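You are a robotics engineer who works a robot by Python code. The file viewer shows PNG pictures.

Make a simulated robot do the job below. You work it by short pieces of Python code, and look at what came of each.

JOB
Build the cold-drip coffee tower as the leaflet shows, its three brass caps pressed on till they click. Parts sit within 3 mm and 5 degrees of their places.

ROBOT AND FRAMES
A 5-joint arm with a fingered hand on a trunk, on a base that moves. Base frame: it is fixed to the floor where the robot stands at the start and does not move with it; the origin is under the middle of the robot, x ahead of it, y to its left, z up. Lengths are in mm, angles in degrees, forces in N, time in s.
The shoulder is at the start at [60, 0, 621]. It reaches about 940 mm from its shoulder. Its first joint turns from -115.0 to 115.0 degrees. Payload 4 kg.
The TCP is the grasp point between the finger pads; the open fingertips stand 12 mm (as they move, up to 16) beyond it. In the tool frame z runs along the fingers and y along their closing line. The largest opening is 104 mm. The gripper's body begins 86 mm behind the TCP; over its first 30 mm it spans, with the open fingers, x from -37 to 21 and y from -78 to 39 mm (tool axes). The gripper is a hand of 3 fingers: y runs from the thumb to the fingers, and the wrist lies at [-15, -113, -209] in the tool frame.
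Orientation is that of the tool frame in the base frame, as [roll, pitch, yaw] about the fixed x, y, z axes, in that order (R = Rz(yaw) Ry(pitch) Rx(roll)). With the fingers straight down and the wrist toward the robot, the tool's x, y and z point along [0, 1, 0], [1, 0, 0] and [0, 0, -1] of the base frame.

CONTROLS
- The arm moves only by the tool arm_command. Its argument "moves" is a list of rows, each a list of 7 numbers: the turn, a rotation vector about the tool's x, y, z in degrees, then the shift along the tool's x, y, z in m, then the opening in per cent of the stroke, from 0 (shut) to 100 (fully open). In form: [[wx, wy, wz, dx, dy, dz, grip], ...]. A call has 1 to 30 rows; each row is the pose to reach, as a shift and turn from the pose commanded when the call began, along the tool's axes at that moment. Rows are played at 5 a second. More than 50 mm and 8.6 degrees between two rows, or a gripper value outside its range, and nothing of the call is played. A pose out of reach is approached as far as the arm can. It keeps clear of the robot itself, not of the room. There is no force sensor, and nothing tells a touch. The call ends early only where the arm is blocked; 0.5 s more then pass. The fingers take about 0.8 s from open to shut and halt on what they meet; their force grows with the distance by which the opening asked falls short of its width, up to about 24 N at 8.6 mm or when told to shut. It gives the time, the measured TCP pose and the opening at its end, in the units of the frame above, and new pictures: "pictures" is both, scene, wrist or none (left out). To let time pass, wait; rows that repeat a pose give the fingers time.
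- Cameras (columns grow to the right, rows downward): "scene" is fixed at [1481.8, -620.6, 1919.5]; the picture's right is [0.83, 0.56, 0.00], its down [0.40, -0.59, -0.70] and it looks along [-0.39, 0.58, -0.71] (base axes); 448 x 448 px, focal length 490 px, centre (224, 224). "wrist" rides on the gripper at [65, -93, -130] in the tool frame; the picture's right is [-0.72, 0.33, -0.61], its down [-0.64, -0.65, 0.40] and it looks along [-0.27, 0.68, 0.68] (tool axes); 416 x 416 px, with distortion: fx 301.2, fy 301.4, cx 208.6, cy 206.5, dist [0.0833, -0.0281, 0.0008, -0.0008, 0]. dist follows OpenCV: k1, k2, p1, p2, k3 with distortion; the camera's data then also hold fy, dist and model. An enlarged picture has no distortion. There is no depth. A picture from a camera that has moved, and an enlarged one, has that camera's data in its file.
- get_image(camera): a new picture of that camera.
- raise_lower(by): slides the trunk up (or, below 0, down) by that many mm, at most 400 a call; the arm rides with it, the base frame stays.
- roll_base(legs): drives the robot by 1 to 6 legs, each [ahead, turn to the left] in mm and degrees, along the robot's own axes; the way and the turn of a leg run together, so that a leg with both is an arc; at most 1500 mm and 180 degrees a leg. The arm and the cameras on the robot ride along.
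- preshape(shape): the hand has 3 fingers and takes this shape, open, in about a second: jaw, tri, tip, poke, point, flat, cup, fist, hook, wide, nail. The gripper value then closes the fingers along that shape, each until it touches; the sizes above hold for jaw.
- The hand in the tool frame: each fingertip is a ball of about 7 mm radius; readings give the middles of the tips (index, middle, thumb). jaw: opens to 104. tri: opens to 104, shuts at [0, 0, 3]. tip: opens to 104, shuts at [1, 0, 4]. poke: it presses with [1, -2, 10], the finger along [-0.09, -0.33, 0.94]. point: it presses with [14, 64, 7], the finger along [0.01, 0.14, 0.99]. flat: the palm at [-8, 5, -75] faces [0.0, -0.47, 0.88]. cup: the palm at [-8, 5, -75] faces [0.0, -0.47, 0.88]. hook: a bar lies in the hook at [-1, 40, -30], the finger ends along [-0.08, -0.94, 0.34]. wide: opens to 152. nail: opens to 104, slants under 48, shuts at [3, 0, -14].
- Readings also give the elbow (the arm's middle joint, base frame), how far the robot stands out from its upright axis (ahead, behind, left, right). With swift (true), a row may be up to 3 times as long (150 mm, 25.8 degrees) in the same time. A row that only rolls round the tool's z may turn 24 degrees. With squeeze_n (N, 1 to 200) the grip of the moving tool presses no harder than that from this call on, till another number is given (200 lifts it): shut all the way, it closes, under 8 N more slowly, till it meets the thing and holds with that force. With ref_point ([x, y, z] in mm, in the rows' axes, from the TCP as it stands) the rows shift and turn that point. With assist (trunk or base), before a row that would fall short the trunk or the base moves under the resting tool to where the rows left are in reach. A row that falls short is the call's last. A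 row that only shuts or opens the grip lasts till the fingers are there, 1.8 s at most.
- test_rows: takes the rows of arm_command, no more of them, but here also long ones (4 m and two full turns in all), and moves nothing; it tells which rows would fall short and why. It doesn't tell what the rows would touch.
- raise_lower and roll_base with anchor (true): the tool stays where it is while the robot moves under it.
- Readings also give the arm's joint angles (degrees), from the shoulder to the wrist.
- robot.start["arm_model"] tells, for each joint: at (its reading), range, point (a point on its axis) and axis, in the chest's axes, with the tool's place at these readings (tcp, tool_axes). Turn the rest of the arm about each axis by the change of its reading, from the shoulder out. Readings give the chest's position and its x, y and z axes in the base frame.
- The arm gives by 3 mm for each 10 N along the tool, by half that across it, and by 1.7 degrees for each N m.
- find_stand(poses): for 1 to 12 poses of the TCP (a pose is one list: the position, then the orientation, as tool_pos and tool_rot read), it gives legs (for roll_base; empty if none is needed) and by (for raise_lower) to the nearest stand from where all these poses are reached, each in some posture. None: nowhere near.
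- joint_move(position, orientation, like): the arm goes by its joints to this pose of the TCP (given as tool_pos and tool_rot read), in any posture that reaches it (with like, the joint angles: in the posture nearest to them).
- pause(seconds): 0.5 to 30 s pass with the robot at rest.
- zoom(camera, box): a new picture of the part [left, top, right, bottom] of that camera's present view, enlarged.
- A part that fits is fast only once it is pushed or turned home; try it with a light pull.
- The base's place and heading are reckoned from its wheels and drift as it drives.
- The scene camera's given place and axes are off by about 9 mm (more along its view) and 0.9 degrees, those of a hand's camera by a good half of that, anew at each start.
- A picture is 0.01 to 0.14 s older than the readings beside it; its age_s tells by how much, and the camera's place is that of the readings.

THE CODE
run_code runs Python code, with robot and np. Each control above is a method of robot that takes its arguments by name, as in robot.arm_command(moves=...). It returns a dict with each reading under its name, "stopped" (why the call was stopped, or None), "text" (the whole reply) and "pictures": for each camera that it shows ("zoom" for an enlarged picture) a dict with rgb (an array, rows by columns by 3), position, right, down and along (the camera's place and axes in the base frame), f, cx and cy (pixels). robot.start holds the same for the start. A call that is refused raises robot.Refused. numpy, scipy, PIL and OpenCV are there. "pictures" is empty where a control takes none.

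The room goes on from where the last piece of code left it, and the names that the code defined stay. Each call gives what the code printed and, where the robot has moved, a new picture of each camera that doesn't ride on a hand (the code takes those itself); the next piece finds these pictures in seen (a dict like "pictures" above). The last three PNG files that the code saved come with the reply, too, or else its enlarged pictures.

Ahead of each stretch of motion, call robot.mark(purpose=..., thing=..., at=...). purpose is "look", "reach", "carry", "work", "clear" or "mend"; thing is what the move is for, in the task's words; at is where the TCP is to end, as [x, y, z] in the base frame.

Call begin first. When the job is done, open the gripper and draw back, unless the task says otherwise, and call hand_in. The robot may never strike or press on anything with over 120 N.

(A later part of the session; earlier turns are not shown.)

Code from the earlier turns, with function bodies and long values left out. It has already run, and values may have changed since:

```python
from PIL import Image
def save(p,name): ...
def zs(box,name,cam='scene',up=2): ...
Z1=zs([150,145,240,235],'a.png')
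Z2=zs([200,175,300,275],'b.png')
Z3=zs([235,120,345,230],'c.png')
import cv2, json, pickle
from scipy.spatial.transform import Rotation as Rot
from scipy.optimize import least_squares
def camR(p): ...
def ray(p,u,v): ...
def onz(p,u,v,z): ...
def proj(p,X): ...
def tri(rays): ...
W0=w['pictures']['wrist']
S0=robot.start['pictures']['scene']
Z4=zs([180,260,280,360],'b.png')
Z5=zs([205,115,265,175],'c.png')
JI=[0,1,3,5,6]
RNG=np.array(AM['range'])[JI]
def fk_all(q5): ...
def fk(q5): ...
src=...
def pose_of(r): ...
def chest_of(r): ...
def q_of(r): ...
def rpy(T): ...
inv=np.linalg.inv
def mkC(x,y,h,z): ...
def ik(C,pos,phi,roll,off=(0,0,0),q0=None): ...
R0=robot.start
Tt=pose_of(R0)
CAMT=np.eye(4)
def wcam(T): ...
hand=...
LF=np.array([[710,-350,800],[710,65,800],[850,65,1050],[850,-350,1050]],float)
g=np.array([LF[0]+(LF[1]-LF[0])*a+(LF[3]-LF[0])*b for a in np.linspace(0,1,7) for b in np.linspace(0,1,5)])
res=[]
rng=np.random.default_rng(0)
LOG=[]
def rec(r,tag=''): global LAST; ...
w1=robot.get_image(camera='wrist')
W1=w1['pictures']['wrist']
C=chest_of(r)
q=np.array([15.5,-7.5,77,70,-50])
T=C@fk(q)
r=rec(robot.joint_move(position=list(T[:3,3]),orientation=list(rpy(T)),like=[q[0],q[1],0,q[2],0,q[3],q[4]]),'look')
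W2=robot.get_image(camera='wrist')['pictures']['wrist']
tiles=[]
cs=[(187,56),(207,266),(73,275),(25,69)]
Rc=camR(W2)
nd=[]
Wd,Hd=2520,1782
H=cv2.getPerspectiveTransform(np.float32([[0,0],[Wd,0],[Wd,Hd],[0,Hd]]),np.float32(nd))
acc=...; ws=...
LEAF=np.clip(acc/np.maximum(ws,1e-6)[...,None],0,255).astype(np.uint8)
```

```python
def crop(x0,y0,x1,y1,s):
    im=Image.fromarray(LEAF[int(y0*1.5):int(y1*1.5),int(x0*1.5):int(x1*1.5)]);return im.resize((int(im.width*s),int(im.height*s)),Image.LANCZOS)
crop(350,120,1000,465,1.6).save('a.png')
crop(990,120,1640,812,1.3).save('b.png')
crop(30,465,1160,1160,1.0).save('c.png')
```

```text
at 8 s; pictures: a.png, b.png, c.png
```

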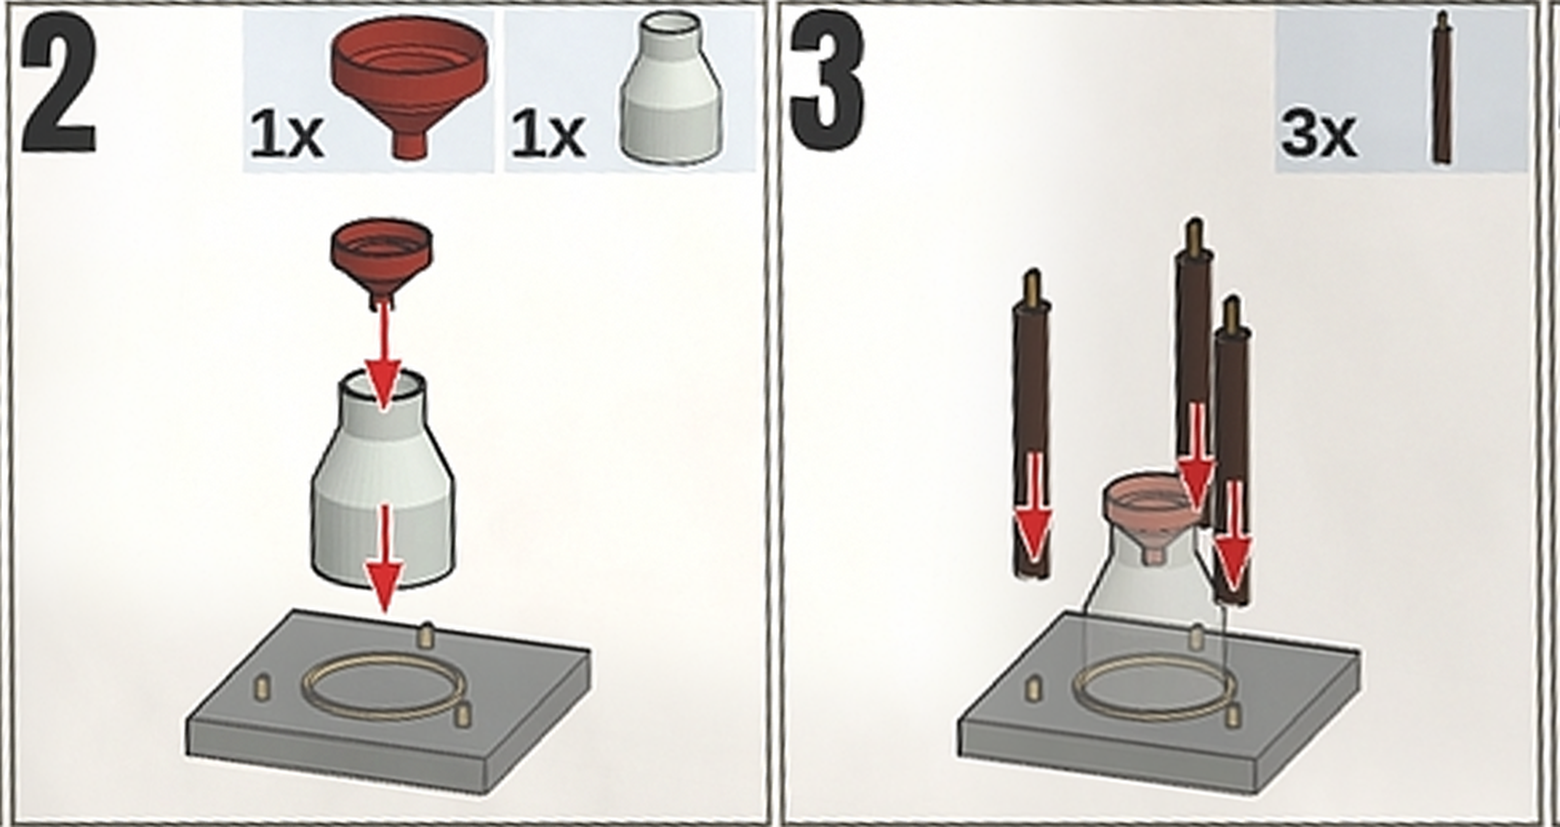

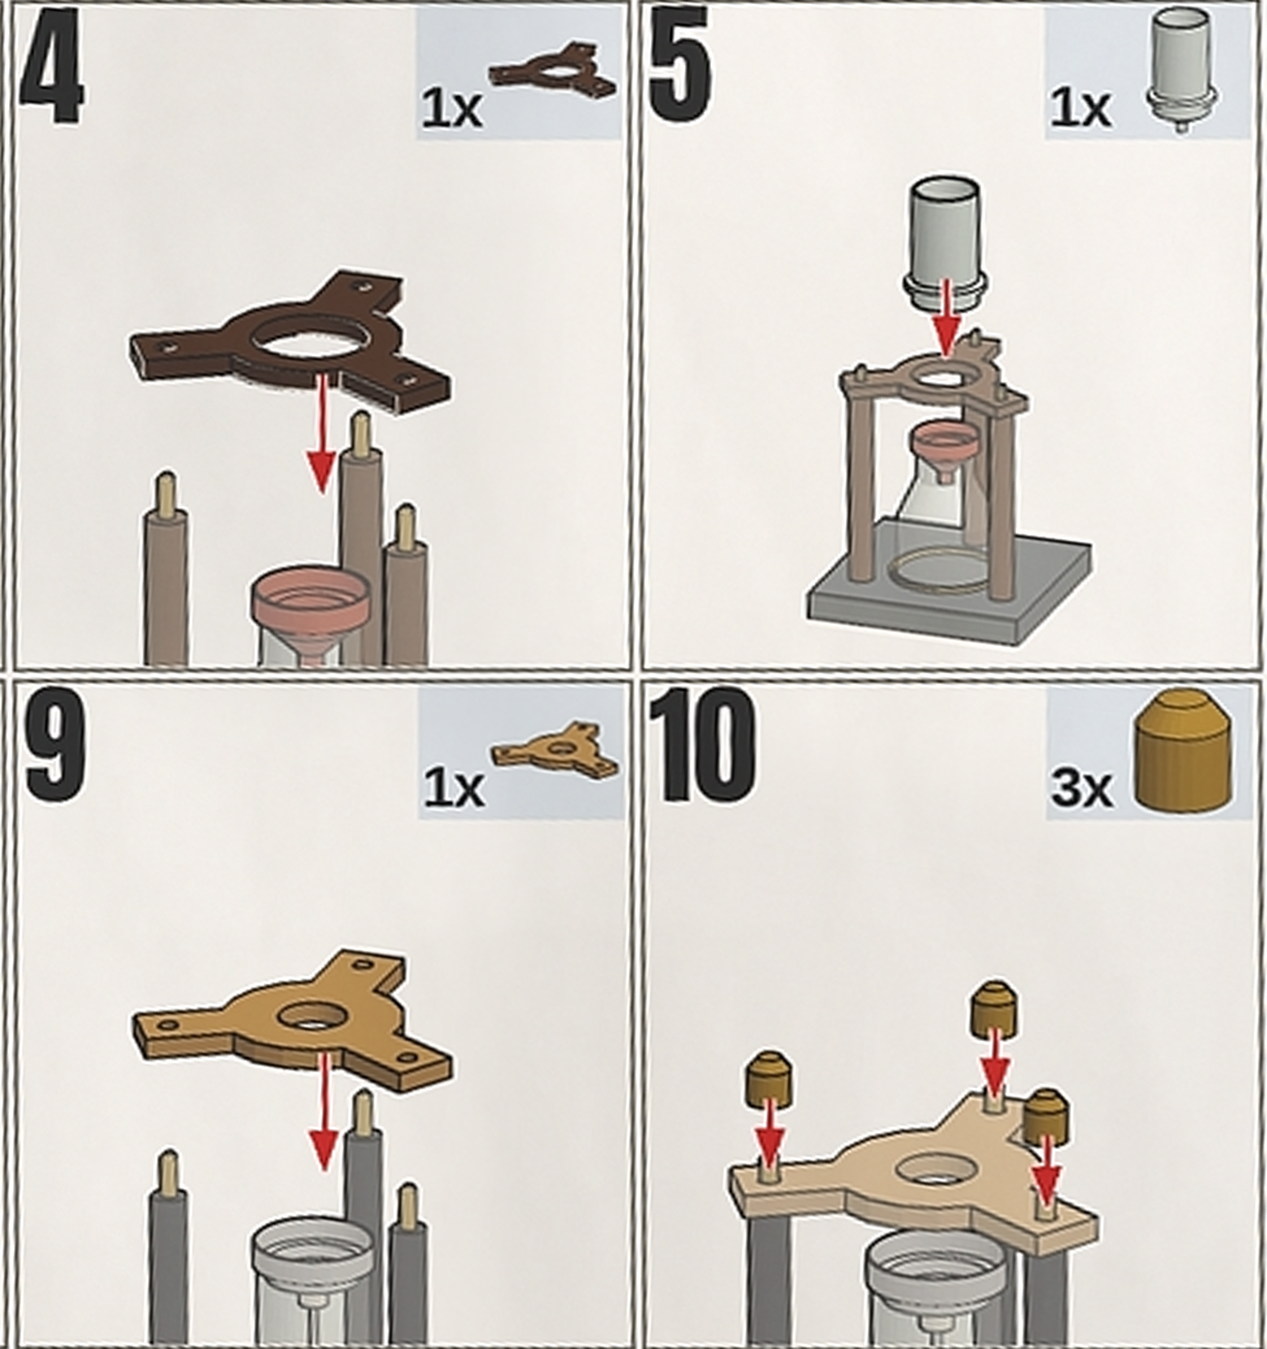

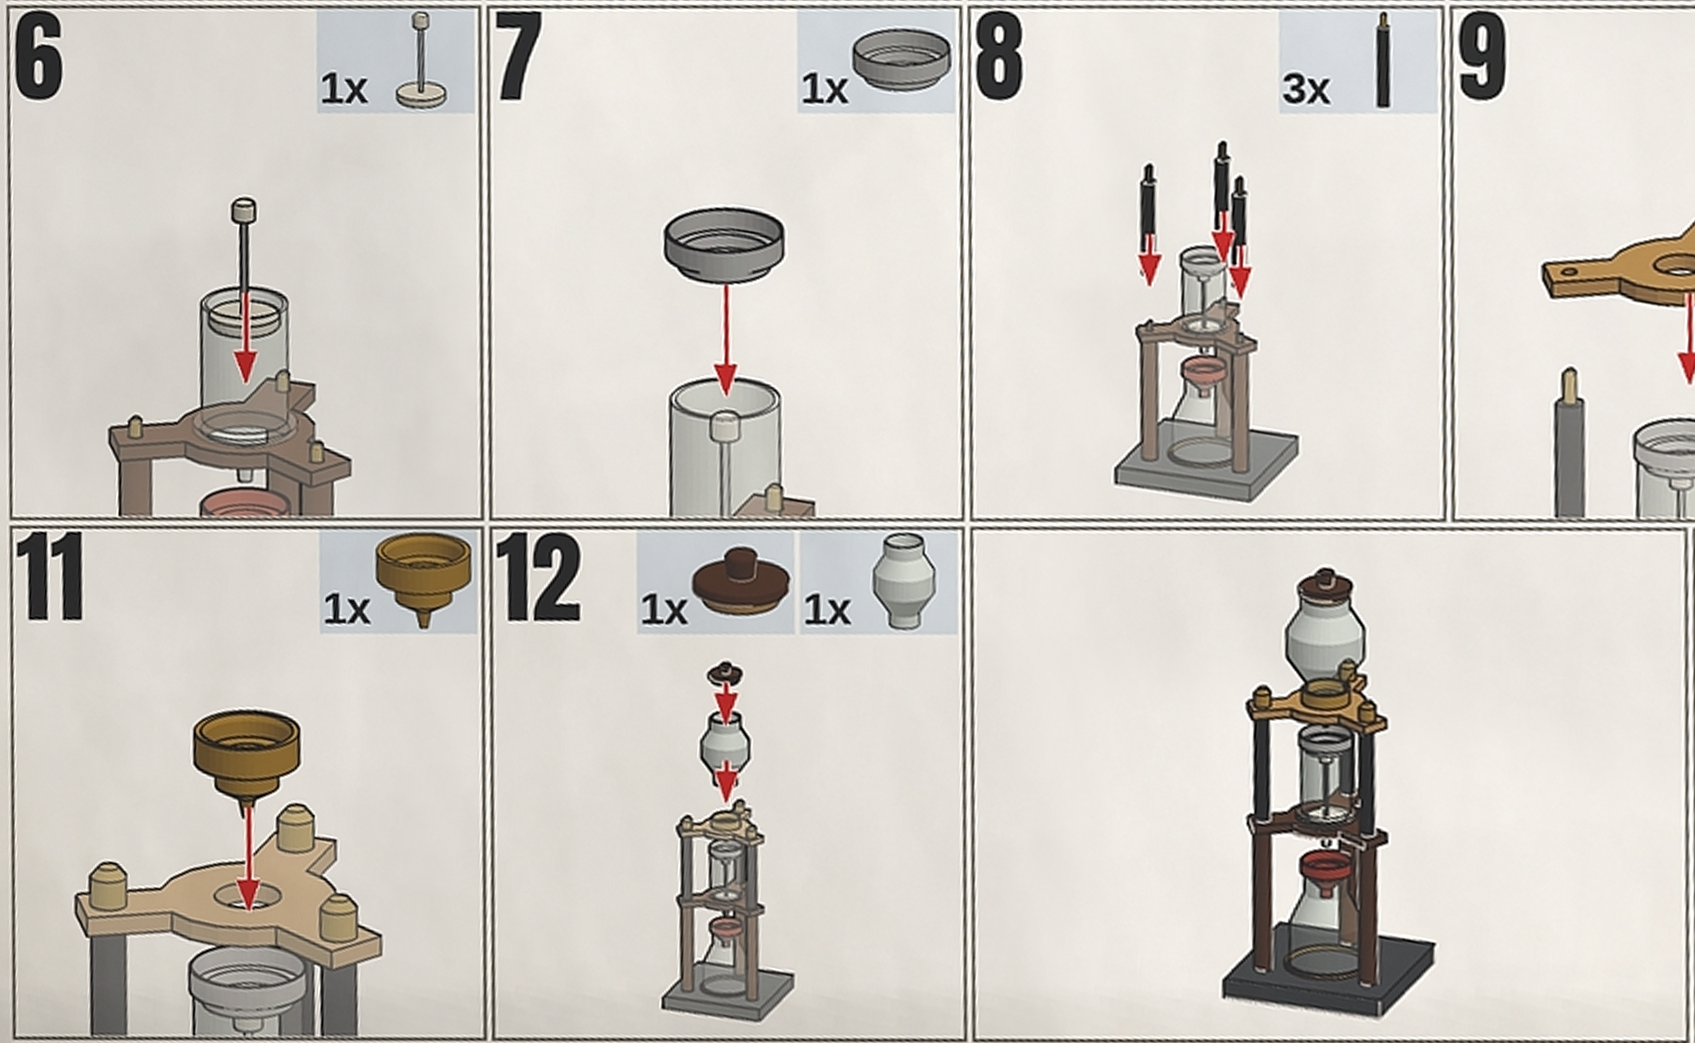

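```python
def Z(p,u,v,z,s=2): return onz(p,(u+0.5)/s-0.5,(v+0.5)/s-0.5,z)
def tri3(P):
    P=np.array(P);c=P.mean(0);d=P-c
    print('centre',c,'r',np.linalg.norm(d[:,:2],axis=1),'ang',np.degrees(np.arctan2(d[:,1],d[:,0])),'\n',P)
tri3([Z(Z4,u,v,825) for u,v in [(450,213),(222,485),(633,510)]])
tri3([Z(Z2,u,v,815) for u,v in [(191,255),(507,195),(434,418)]])
tri3([Z(Z3,u,v,815) for u,v in [(234,226),(92,366),(369,377)]])
print([Z(Z4,u,v,825) for u,v in [(386,94),(855,341),(538,769),(47,485)]])
def height(p,b,t,z0):
    B=Z(p,*b,z0);o,d=ray(p,(t[0]+.5)/2-.5,(t[1]+.5)/2-.5);X,e=tri([(o,d),(B,np.array([0,0,1.]))]);return B,X[2]-z0,e[0]
print('black',height(Z2,(619,620),(641,360),803),height(Z2,(619,620),(645,308),803))
print('brown',height(Z2,(728,489),(766,137),803),height(Z2,(728,489),(770,83),803))
print('carafe',height(Z2,(420,692),(426,468),803))
print('cyl',height(Z2,(243,528),(244,270),803))
print('bulb',height(Z1,(465,806),(447,515),803))
print('filter',height(Z1,(707,358),(703,172),803))
print('base thick',height(Z4,(537,808),(538,769),803))
def wid(p,a,b,z): return np.linalg.norm(Z(p,*a,z)-Z(p,*b,z))
print('black',wid(Z2,(615,360),(667,360),930),'brown',wid(Z2,(736,137),(796,137),970),'pin',wid(Z2,(757,110),(781,110),980))
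print('carafe',wid(Z2,(298,692),(543,692),803),wid(Z2,(350,468),(502,468),920),'ring',wid(Z4,(282,395),(588,395),828),wid(Z4,(295,395),(575,395),828))
print('cyl',wid(Z2,(162,270),(327,270),915),'flange',wid(Z2,(146,440),(342,440),845),'hole',wid(Z2,(290,290),(456,290),815), 'pinhole',wid(Z2,(495,195),(520,195),815))
print('red',wid(Z1,(260,325),(429,325),850),'brass',wid(Z1,(77,482),(238,482),850),'bulb',wid(Z1,(357,515),(537,515),920),wid(Z1,(317,670),(592,670),865),wid(Z1,(401,806),(530,806),803))
print('lid',wid(Z1,(456,175),(618,175),820),wid(Z1,(509,140),(561,140),835),'filt',wid(Z1,(641,345),(772,345),810),wid(Z1,(681,185),(725,185),880))
print('sieve',wid(Z3,(509,380),(644,380),820),'cap',wid(Z5,(371,300),(440,300),810))
r_=robot.find_stand(poses=[[1110,90,1000,180,0,90],[1033,672,980,180,0,90]]);print(r_['text'])
```

```text
centre [1061.57   22.42  825.  ] r [70.15 70.22 70.13] ang [ 119.87 -120.08   -0.06] 
 [[1026.63   83.26  825.  ]
 [1026.38  -38.34  825.  ]
 [1131.7    22.35  825.  ]]
centre [881.4  372.51 815.  ] r [70.12 70.32 69.48] ang [-160.12   79.18  -40.61] 
 [[815.46 348.67 815.  ]
 [894.6  441.58 815.  ]
 [934.15 327.28 815.  ]]
centre [810.75 626.36 815.  ] r [70.46 70.43 69.88] ang [ 119.94 -119.53    0.19] 
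 [[775.58 687.41 815.  ]
 [776.03 565.08 815.  ]
 [880.63 626.58 815.  ]]
[array([983.42, 111.4 , 825.  ]), array([1155.54,  111.7 ,  825.  ]), array([1154.98,  -65.51,  825.  ]), array([983.5 , -67.34, 825.  ])]
black (array([1032.31,  290.62,  803.  ]), np.float64(124.75250830010225), 0.5569948834826374) (array([1032.31,  290.62,  803.  ]), np.float64(147.9330371304003), 0.723628007773222)
brown (array([1032.65,  365.77,  803.  ]), np.float64(165.33587924357346), 0.7188989560526067) (array([1032.65,  365.77,  803.  ]), np.float64(188.41059518521797), 1.1097039068870211)
carafe (array([993.3 , 224.82, 803.  ]), np.float64(108.53091732168298), 0.8491071190743862)
cyl (array([901.65, 254.43, 803.  ]), np.float64(123.88428604141961), 0.11313274304137944)
bulb (array([802.24, 229.1 , 803.  ]), np.float64(125.6648445567763), 0.20019612558712943)
filter (array([742.76, 453.27, 803.  ]), np.float64(82.59964492397069), 0.4938806754372012)
base thick (array([1154.93,  -65.01,  803.  ]), np.float64(21.22758420722505), 0.10558221728493535)
black 16.70574617644935 brown 19.483502319521666 pin 7.761459293577596
carafe 82.58440056067882 48.14465261199363 ring 91.82605431358293 84.02384054837624
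cyl 54.935106565359746 flange 67.15652481032478 hole 60.48959592988572 pinhole 9.314105286180906
red 57.18114717942914 brass 52.64506083656113 bulb 54.62003668090179 85.23328642730604 41.18133586487986
lid 58.28519106956549 18.602637376819168 filt 45.77899685882282 14.93249218051649
sieve 58.82067699841022 cap 17.816389825045768
legs: None
by: None
at 8 s; pictures: scene
```

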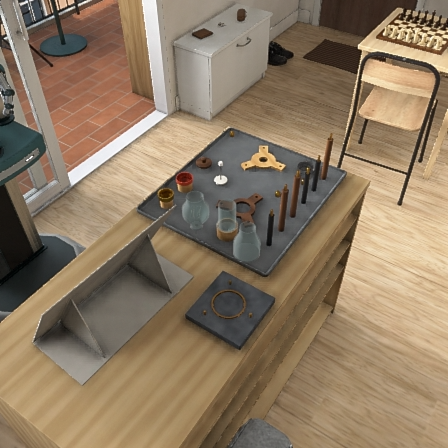

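```python
import time
def ortho(p,z,x0,x1,y0,y1,s,mask=None):
    xs=np.arange(x1,x0,-s);ys=np.arange(y1,y0,-s)
    X,Y=np.meshgrid(xs,ys,indexing='ij');P=np.c_[X.ravel(),Y.ravel(),np.full(X.size,z)]
    uv=proj(p,P);c=(P-p['position'])@camR(p);bad=(c[:,2]<=0)|(np.hypot(c[:,0],c[:,1])>1.1*c[:,2]);uv[bad]=-10
    im=cv2.remap(p['rgb'],uv[:,0].reshape(X.shape).astype(np.float32),uv[:,1].reshape(X.shape).astype(np.float32),cv2.INTER_CUBIC)
    return im
def grid(im,x1,y1,s,step):
    im=im.copy()
    for x in range(-5000,5001,step):
        r=int((x1-x)/s)
        if 0<=r<im.shape[0]: cv2.line(im,(0,r),(im.shape[1],r),(0,255,255),1);cv2.putText(im,'x%d'%x,(2,r-2),0,0.4,(255,0,0),1)
        c=int((y1-x)/s)
        if 0<=c<im.shape[1]: cv2.line(im,(c,0),(c,im.shape[0]),(0,255,255),1);cv2.putText(im,'y%d'%x,(c+2,12),0,0.4,(255,0,0),1)
    return im
ims=[grid(ortho(p,0,-800,3200,-2000,2500,6),3200,2500,6,500) for p in (S0,W0,W1,W2)]
Image.fromarray(np.vstack([np.hstack(ims[:2]),np.hstack(ims[2:])])).save('a.png')
zs([0,100,150,330],'b.png')
Image.fromarray(W1['rgb']).resize((1248,1248),Image.LANCZOS).save('c.png')
```

```text
at 8 s; pictures: a.png, b.png, c.png
```

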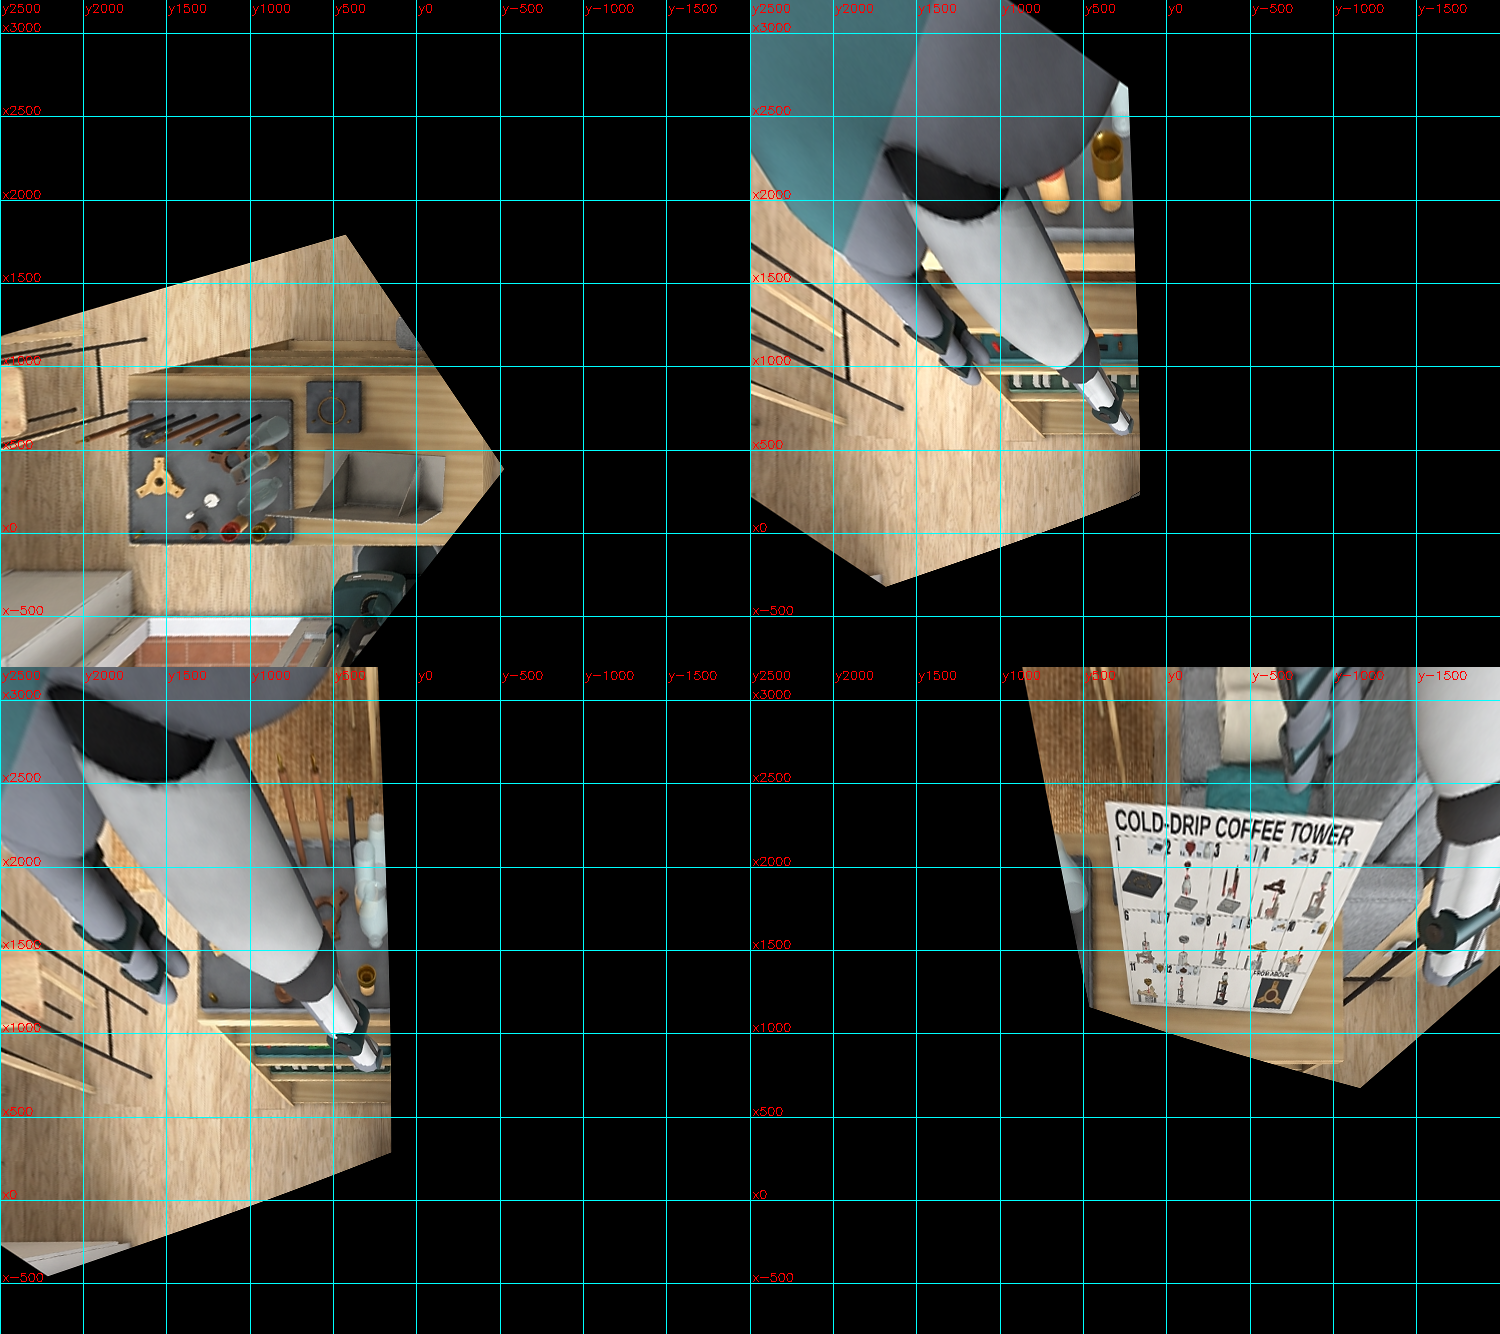

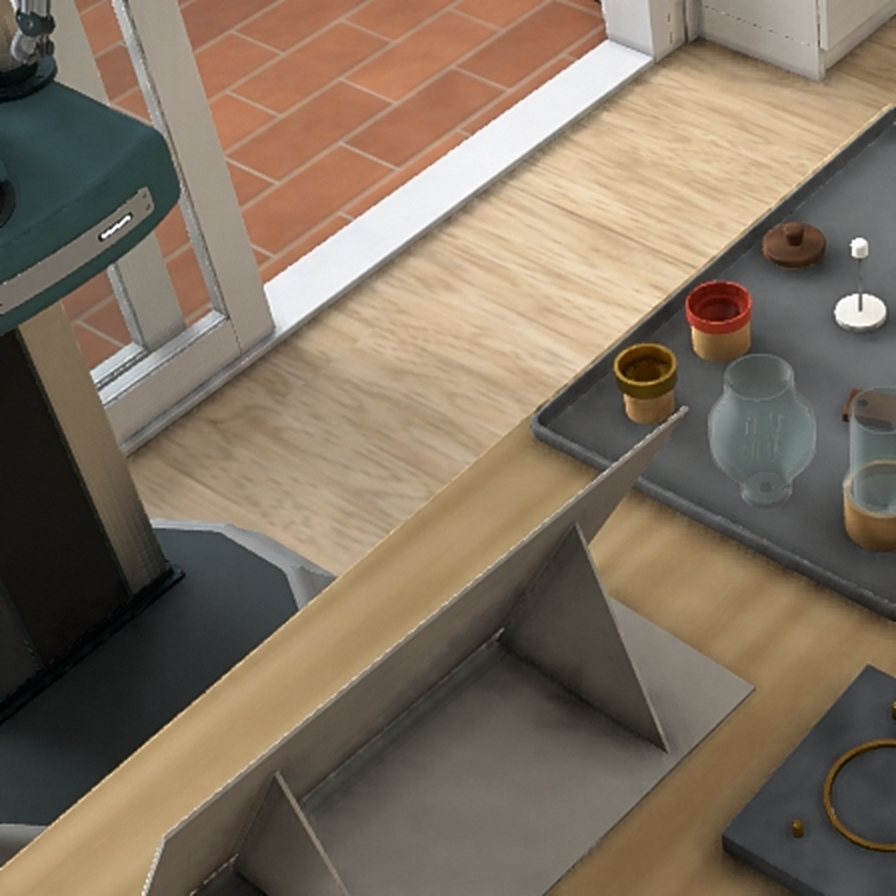

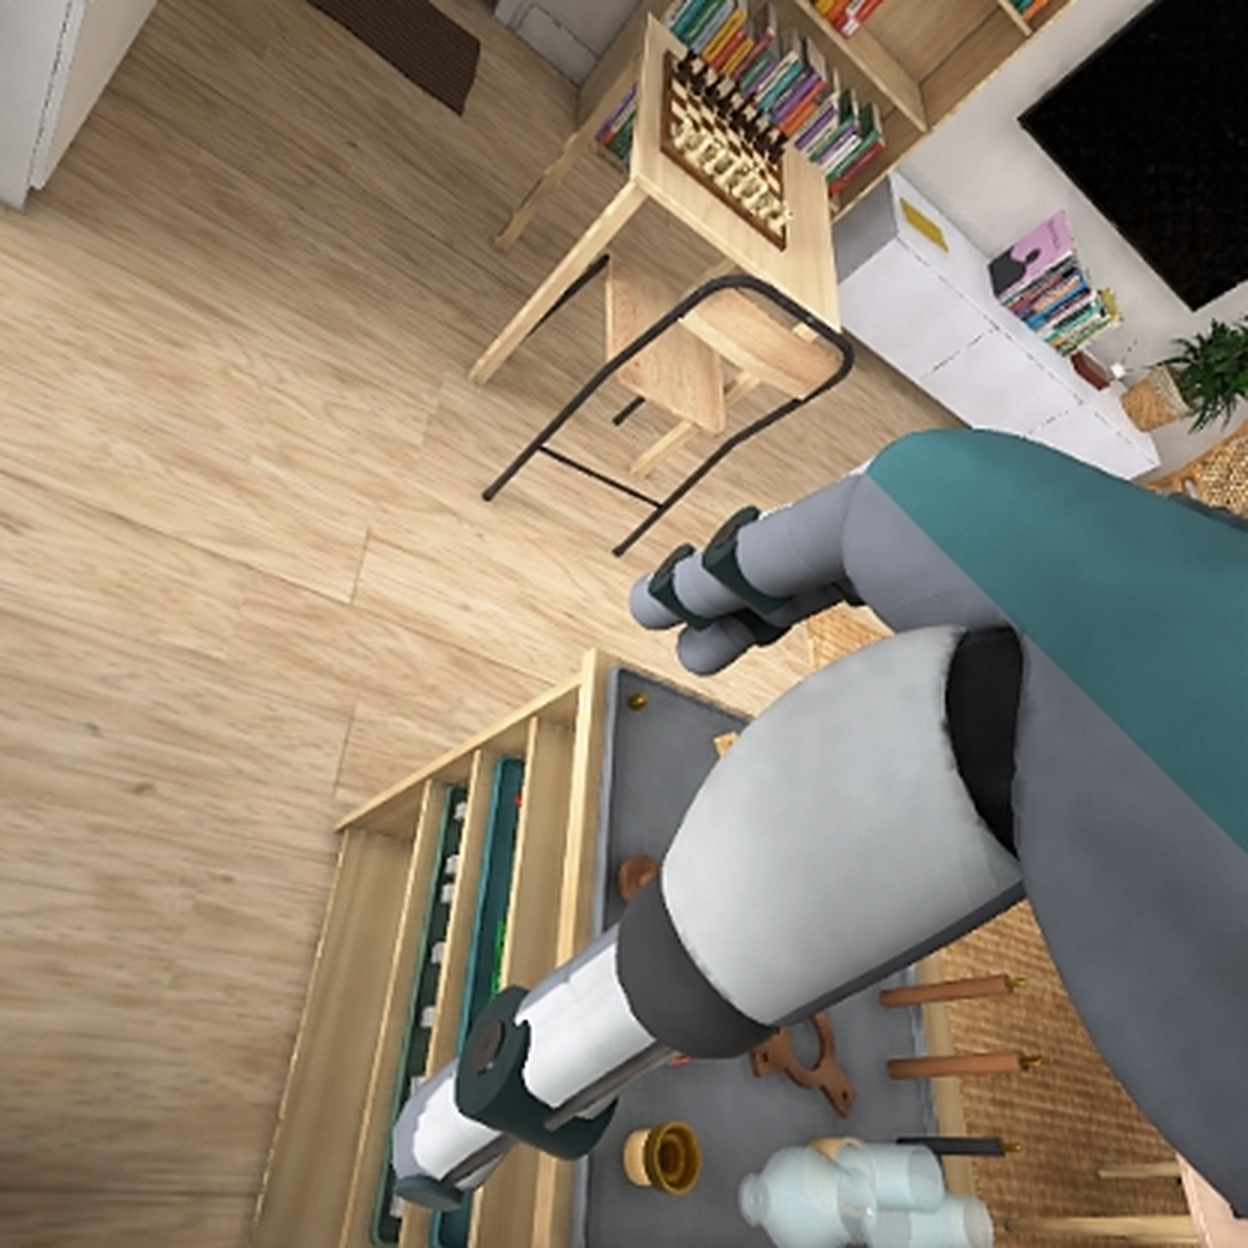

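```python
robot.mark(purpose='reach',thing='carafe',at=[993,225,1000])
r=rec(robot.roll_base(legs=[[157,90],[640,0],[679,-90]]),'drive1')
print(r['text'])
W3=robot.get_image(camera='wrist')['pictures']['wrist'];Image.fromarray(W3['rgb']).resize((832,832),Image.LANCZOS).save('a.png')
zs([120,0,448,328],'b.png')
```

```text
drive1 t 19.6 pos [1057.9, 1023.7, 1318.3] rot [-172.0, 29.9, 115.8] gap 103.5 q [ 15.5  -7.7  77.2  69.9 -50. ] base [582.1, 1161.9, -0.8] chest [582.8, 1165.5, 1018.6]  
time_s: 19.6
tool_pos: [1057.9, 1023.7, 1318.3]
tool_rot: [-172.0, 29.9, 115.8]
finger_gap: 103.5
shape: jaw
fingertips: [[6.2, 57.8, 2.8], [-11.1, 58.8, 4.0], [0.2, -59.0, 1.9]]
joint angles: [15.5, -7.7, 0.0, 77.2, 0.0, 69.9, -50.0]
elbow: [634.8, 1167.3, 1358.4]
trunk travel left (down, up): [-532.0, 458.0]
robot x, y, heading: [582.1, 1161.9, -0.8]
stands out: [552.0, 286.0, 326.0, 326.0]
chest position: [582.8, 1165.5, 1018.6]
chest axes: [[0.9999, -0.0153, -0.0003], [0.0153, 0.9999, 0.0], [0.0003, 0.0, 1.0]]
cut short: leg 3
at 20 s; pictures: scene, a.png, b.png
```

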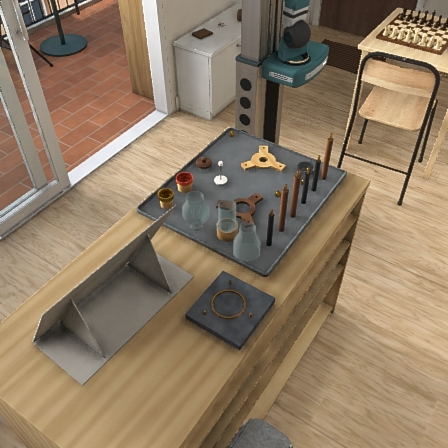

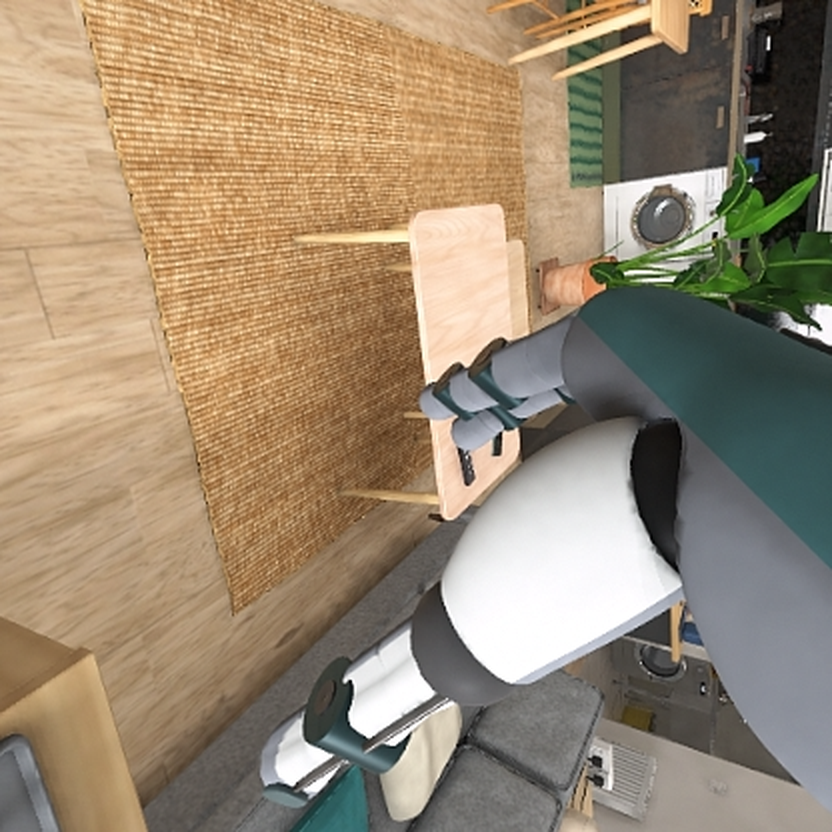

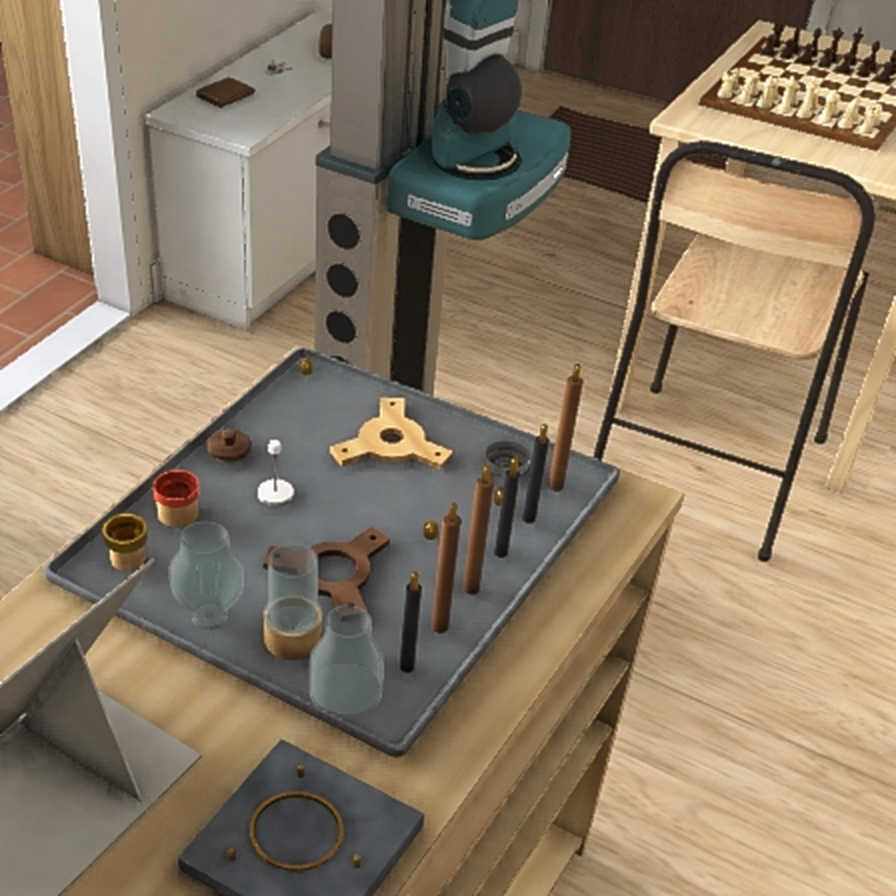

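```python
print(r)if False else None
print({k:v for k,v in r.items() if k not in ('pictures','text')})
for z in (790,800,810):
    print(z,'corner',Z(W3,92,654,z),'edge pts',Z(W3,0,712,z),Z(W3,143,830,z))
print('rug',Z(W3,233,612,0),Z(W3,80,0,0),'table floor corner?',Z(W3,0,617,0),'coffee legs',Z(W3,295,239,0),Z(W3,342,492,0),'sofa',Z(W3,145,800,0),Z(W3,400,575,0))
print('scene corner',onz(S0,370,181,800))
ims=[grid(ortho(W3,0,500,3200,-800,2000,4),3200,2000,4,250)]
Image.fromarray(ims[0]).save('a.png')
zs([340,160,400,220],'b.png')
```

```text
{'stopped': None, 'time_s': 19.6, 'tool_pos': [1057.9, 1023.7, 1318.3], 'tool_rot': [-172.0, 29.9, 115.8], 'finger_gap': 103.5, 'shape': 'jaw', 'fingertips': [[6.2, 57.8, 2.8], [-11.1, 58.8, 4.0], [0.2, -59.0, 1.9]], 'joint angles': [15.5, -7.7, 0.0, 77.2, 0.0, 69.9, -50.0], 'elbow': [634.8, 1167.3, 1358.4], 'trunk travel left (down, up)': [-532.0, 458.0], 'robot x, y, heading': [582.1, 1161.9, -0.8], 'stands out': [552.0, 286.0, 326.0, 326.0], 'chest position': [582.8, 1165.5, 1018.6], 'chest axes': [[0.9999, -0.0153, -0.0003], [0.0153, 0.9999, 0.0], [0.0003, 0.0, 1.0]], 'cut short': 'leg 3'}
790 corner [1191.25  715.91  790.  ] edge pts [1105.69  720.1   790.  ] [1185.35  481.62  790.  ]
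800 corner [1187.13  722.21  800.  ] edge pts [1102.95  726.32  800.  ] [1181.32  491.7   800.  ]
810 corner [1183.01  728.5   810.  ] edge pts [1100.21  732.55  810.  ] [1177.29  501.77  810.  ]
rug [1904.68   60.96    0.  ] [1940.03 1639.08    0.  ] table floor corner? [1379.11  421.85    0.  ] coffee legs [2466.52 1092.49    0.  ] [2463.1   189.59    0.  ] sofa [1528.8  -242.91    0.  ] [2726.82 -327.62    0.  ]
scene corner [1173.08  747.96  800.  ]
at 20 s; pictures: a.png, b.png
```

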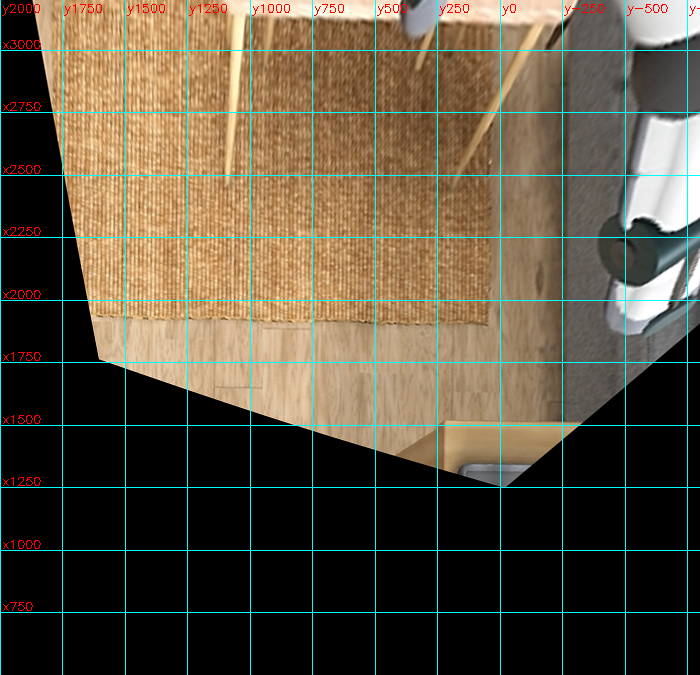

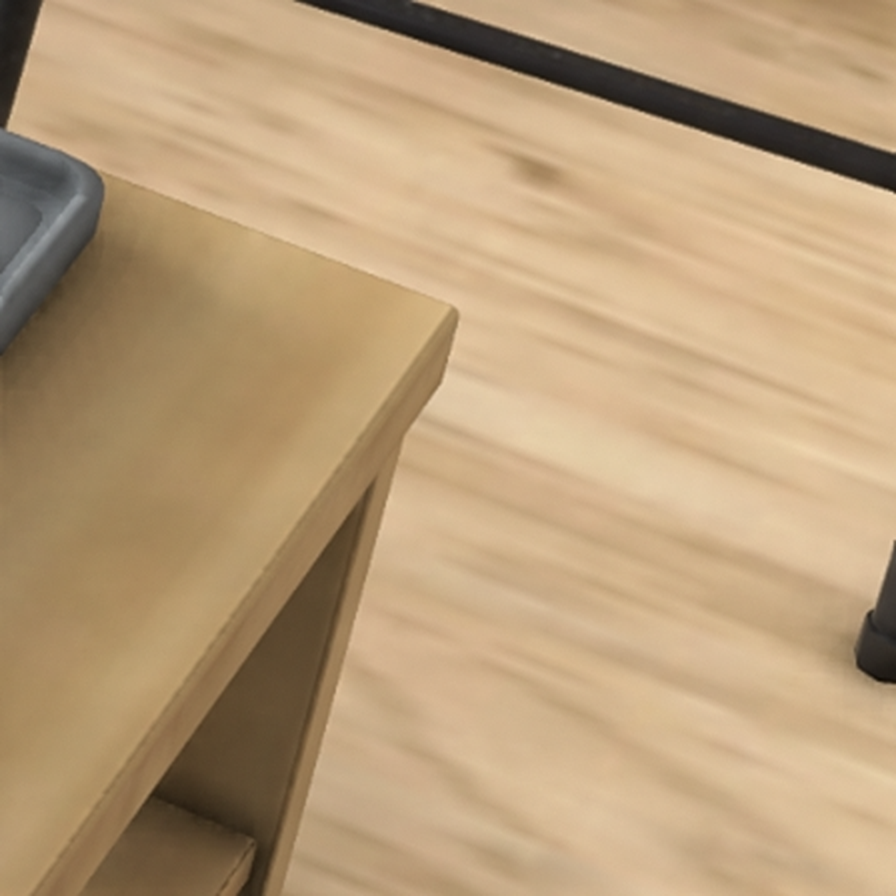

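```python
r=rec(robot.roll_base(legs=[[610,-0.7],[691,-90],[235,0],[0,-90]]),'drive2')
print(r['text'])
W4=robot.get_image(camera='wrist')['pictures']['wrist'];Image.fromarray(W4['rgb']).resize((1248,1248),Image.LANCZOS).save('a.png')
```

```text
drive2 t 32.1 pos [1137.2, 585.3, 1318.3] rot [-171.9, 30.0, -59.6] gap 103.8 q [ 15.5  -7.7  77.2  69.8 -50. ] base [1627.0, 484.5, -175.9] chest [1622.1, 482.9, 1017.9]  
time_s: 32.1
tool_pos: [1137.2, 585.3, 1318.3]
tool_rot: [-171.9, 30.0, -59.6]
finger_gap: 103.8
shape: jaw
fingertips: [[6.2, 57.8, 2.8], [-11.1, 58.8, 4.0], [0.2, -59.0, 1.9]]
joint angles: [15.5, -7.7, 0.0, 77.2, 0.0, 69.8, -50.0]
elbow: [1569.5, 479.7, 1359.2]
trunk travel left (down, up): [-532.0, 458.0]
robot x, y, heading: [1627.0, 484.5, -175.9]
stands out: [552.0, 286.0, 326.0, 326.0]
chest position: [1622.1, 482.9, 1017.9]
chest axes: [[-0.9979, -0.0641, -0.0002], [0.0641, -0.9979, -0.0001], [-0.0002, -0.0001, 1.0]]
cut short: leg 2
at 32 s; pictures: scene, a.png
```

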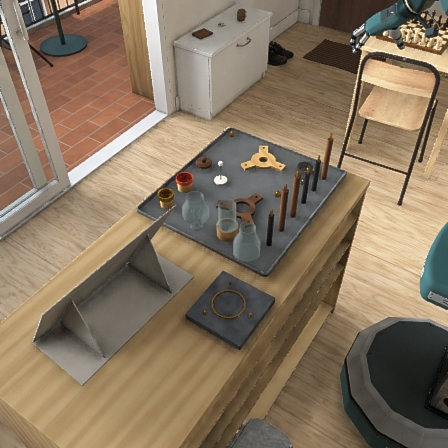

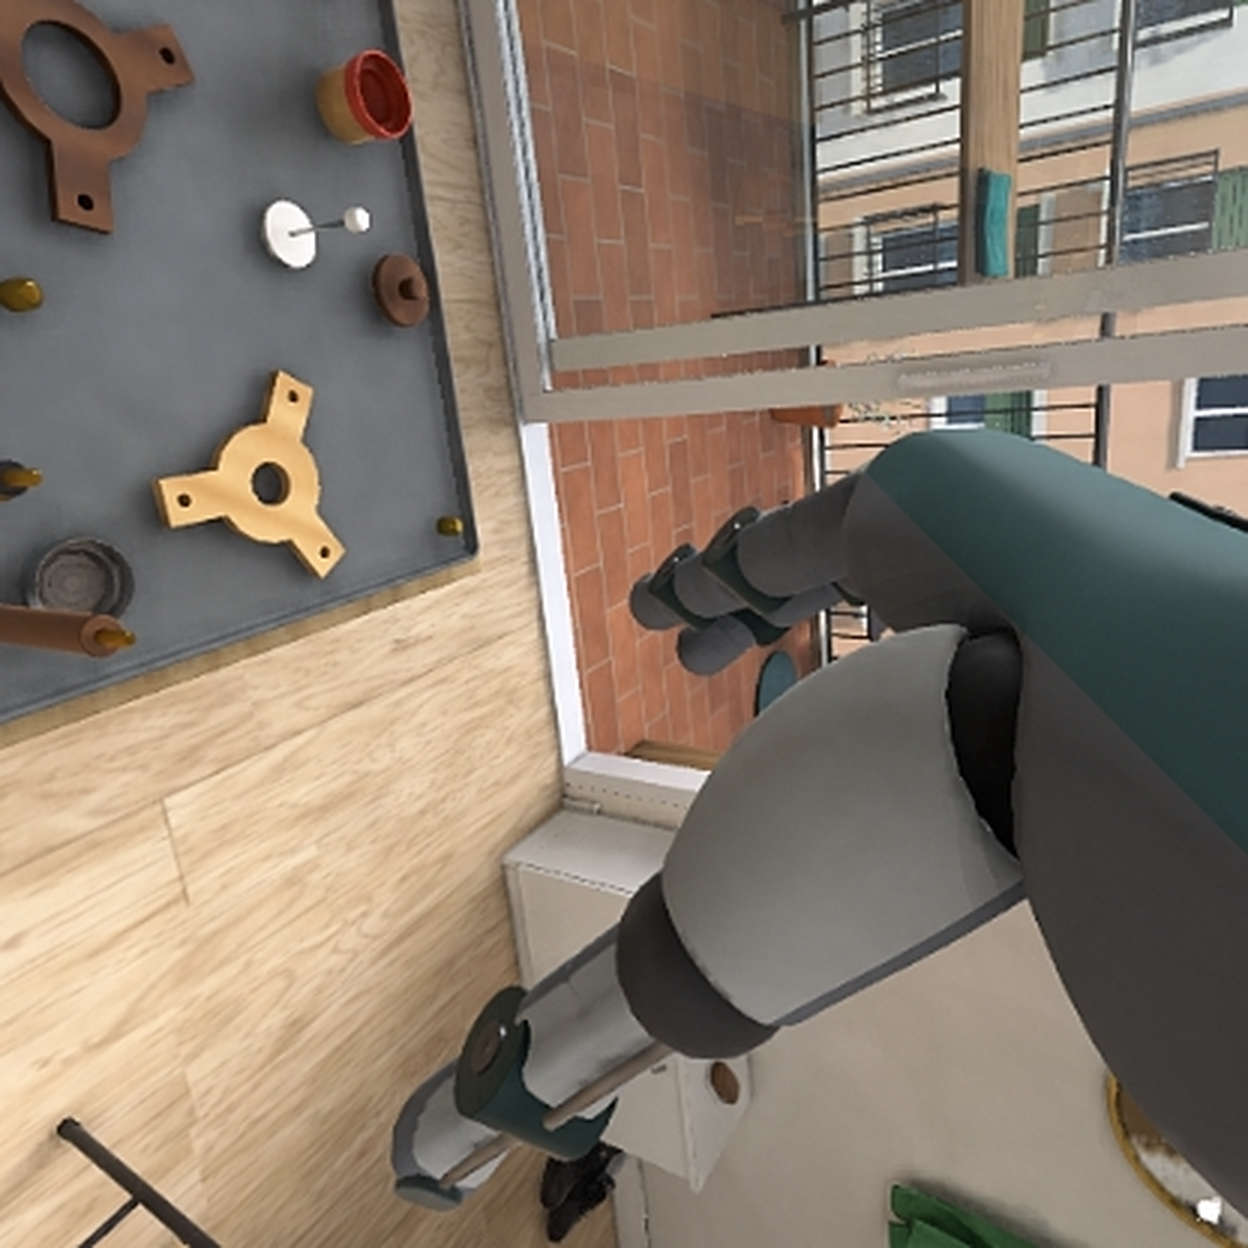

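```python
def mosaic(cam,box,n=None,size=None):
    """tiles at 6x stitched into one undistorted pinhole picture"""
    x0,y0,x1,y1=box; t=68 if cam=='wrist' else 74; lim=416 if cam=='wrist' else 448
    nx=max(1,int(np.ceil((x1-x0-t)/(t-10)))+1); ny=max(1,int(np.ceil((y1-y0-t)/(t-10)))+1)
    T=[]
    for a in (np.linspace(x0,x1-t,nx) if nx>1 else [(x0+x1-t)/2]):
        for b in (np.linspace(y0,y1-t,ny) if ny>1 else [(y0+y1-t)/2]):
            a_=int(round(min(max(a,0),lim-t)));b_=int(round(min(max(b,0),lim-t)))
            T.append(robot.zoom(camera=cam,box=[a_,b_,a_+t,b_+t])['pictures']['zoom'])
    f=1800. if cam=='wrist' else 2940.
    lo=np.min([[-p['cx']/p['f'],-p['cy']/p['f']] for p in T],0);hi=np.max([[(lim-1-p['cx'])/p['f'],(lim-1-p['cy'])/p['f']] for p in T],0)
    Wd,Hd=((hi-lo)*f).astype(int)+1;cx,cy=-lo*f
    acc=np.zeros((Hd,Wd,3),np.float32);ws=np.zeros((Hd,Wd),np.float32)
    a=np.minimum(np.arange(lim)+1,lim-np.arange(lim)).astype(np.float32);wt=np.outer(a,a)**2
    for p in T:
        s=p['f']/f;M=np.array([[s,0,p['cx']-s*cx],[0,s,p['cy']-s*cy]])
        acc+=cv2.warpAffine(p['rgb'].astype(np.float32),M,(Wd,Hd),flags=cv2.INTER_CUBIC|cv2.WARP_INVERSE_MAP,borderMode=cv2.BORDER_REPLICATE)*(wv:=cv2.warpAffine(wt,M,(Wd,Hd),flags=cv2.INTER_LINEAR|cv2.WARP_INVERSE_MAP))[...,None];ws+=wv
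    out={k:T[0][k] for k in('position','right','down','along')};out.update(f=f,cx=cx,cy=cy,rgb=np.clip(acc/np.maximum(ws,1e-9)[...,None],0,255).astype(np.uint8),cam=cam)
    out['T']=pose_of(LAST);out['q']=q_of(LAST);out['C']=chest_of(LAST)
    return out
MS=mosaic('scene',[130,115,380,355]);print(MS['rgb'].shape,MS['cx'],MS['cy']);save(MS,'a.png')
M4=mosaic('wrist',[0,0,170,240]);print(M4['rgb'].shape,M4['cx'],M4['cy']);save(M4,'b.png')
zs([300,240,448,448],'c.png')
```

```text
(1440, 1500, 3) 564.3015177065768 654.3359190556492
(1401, 992, 3) 1215.0887101070914 1201.6623155202728
at 32 s; pictures: a.png, b.png, c.png
```

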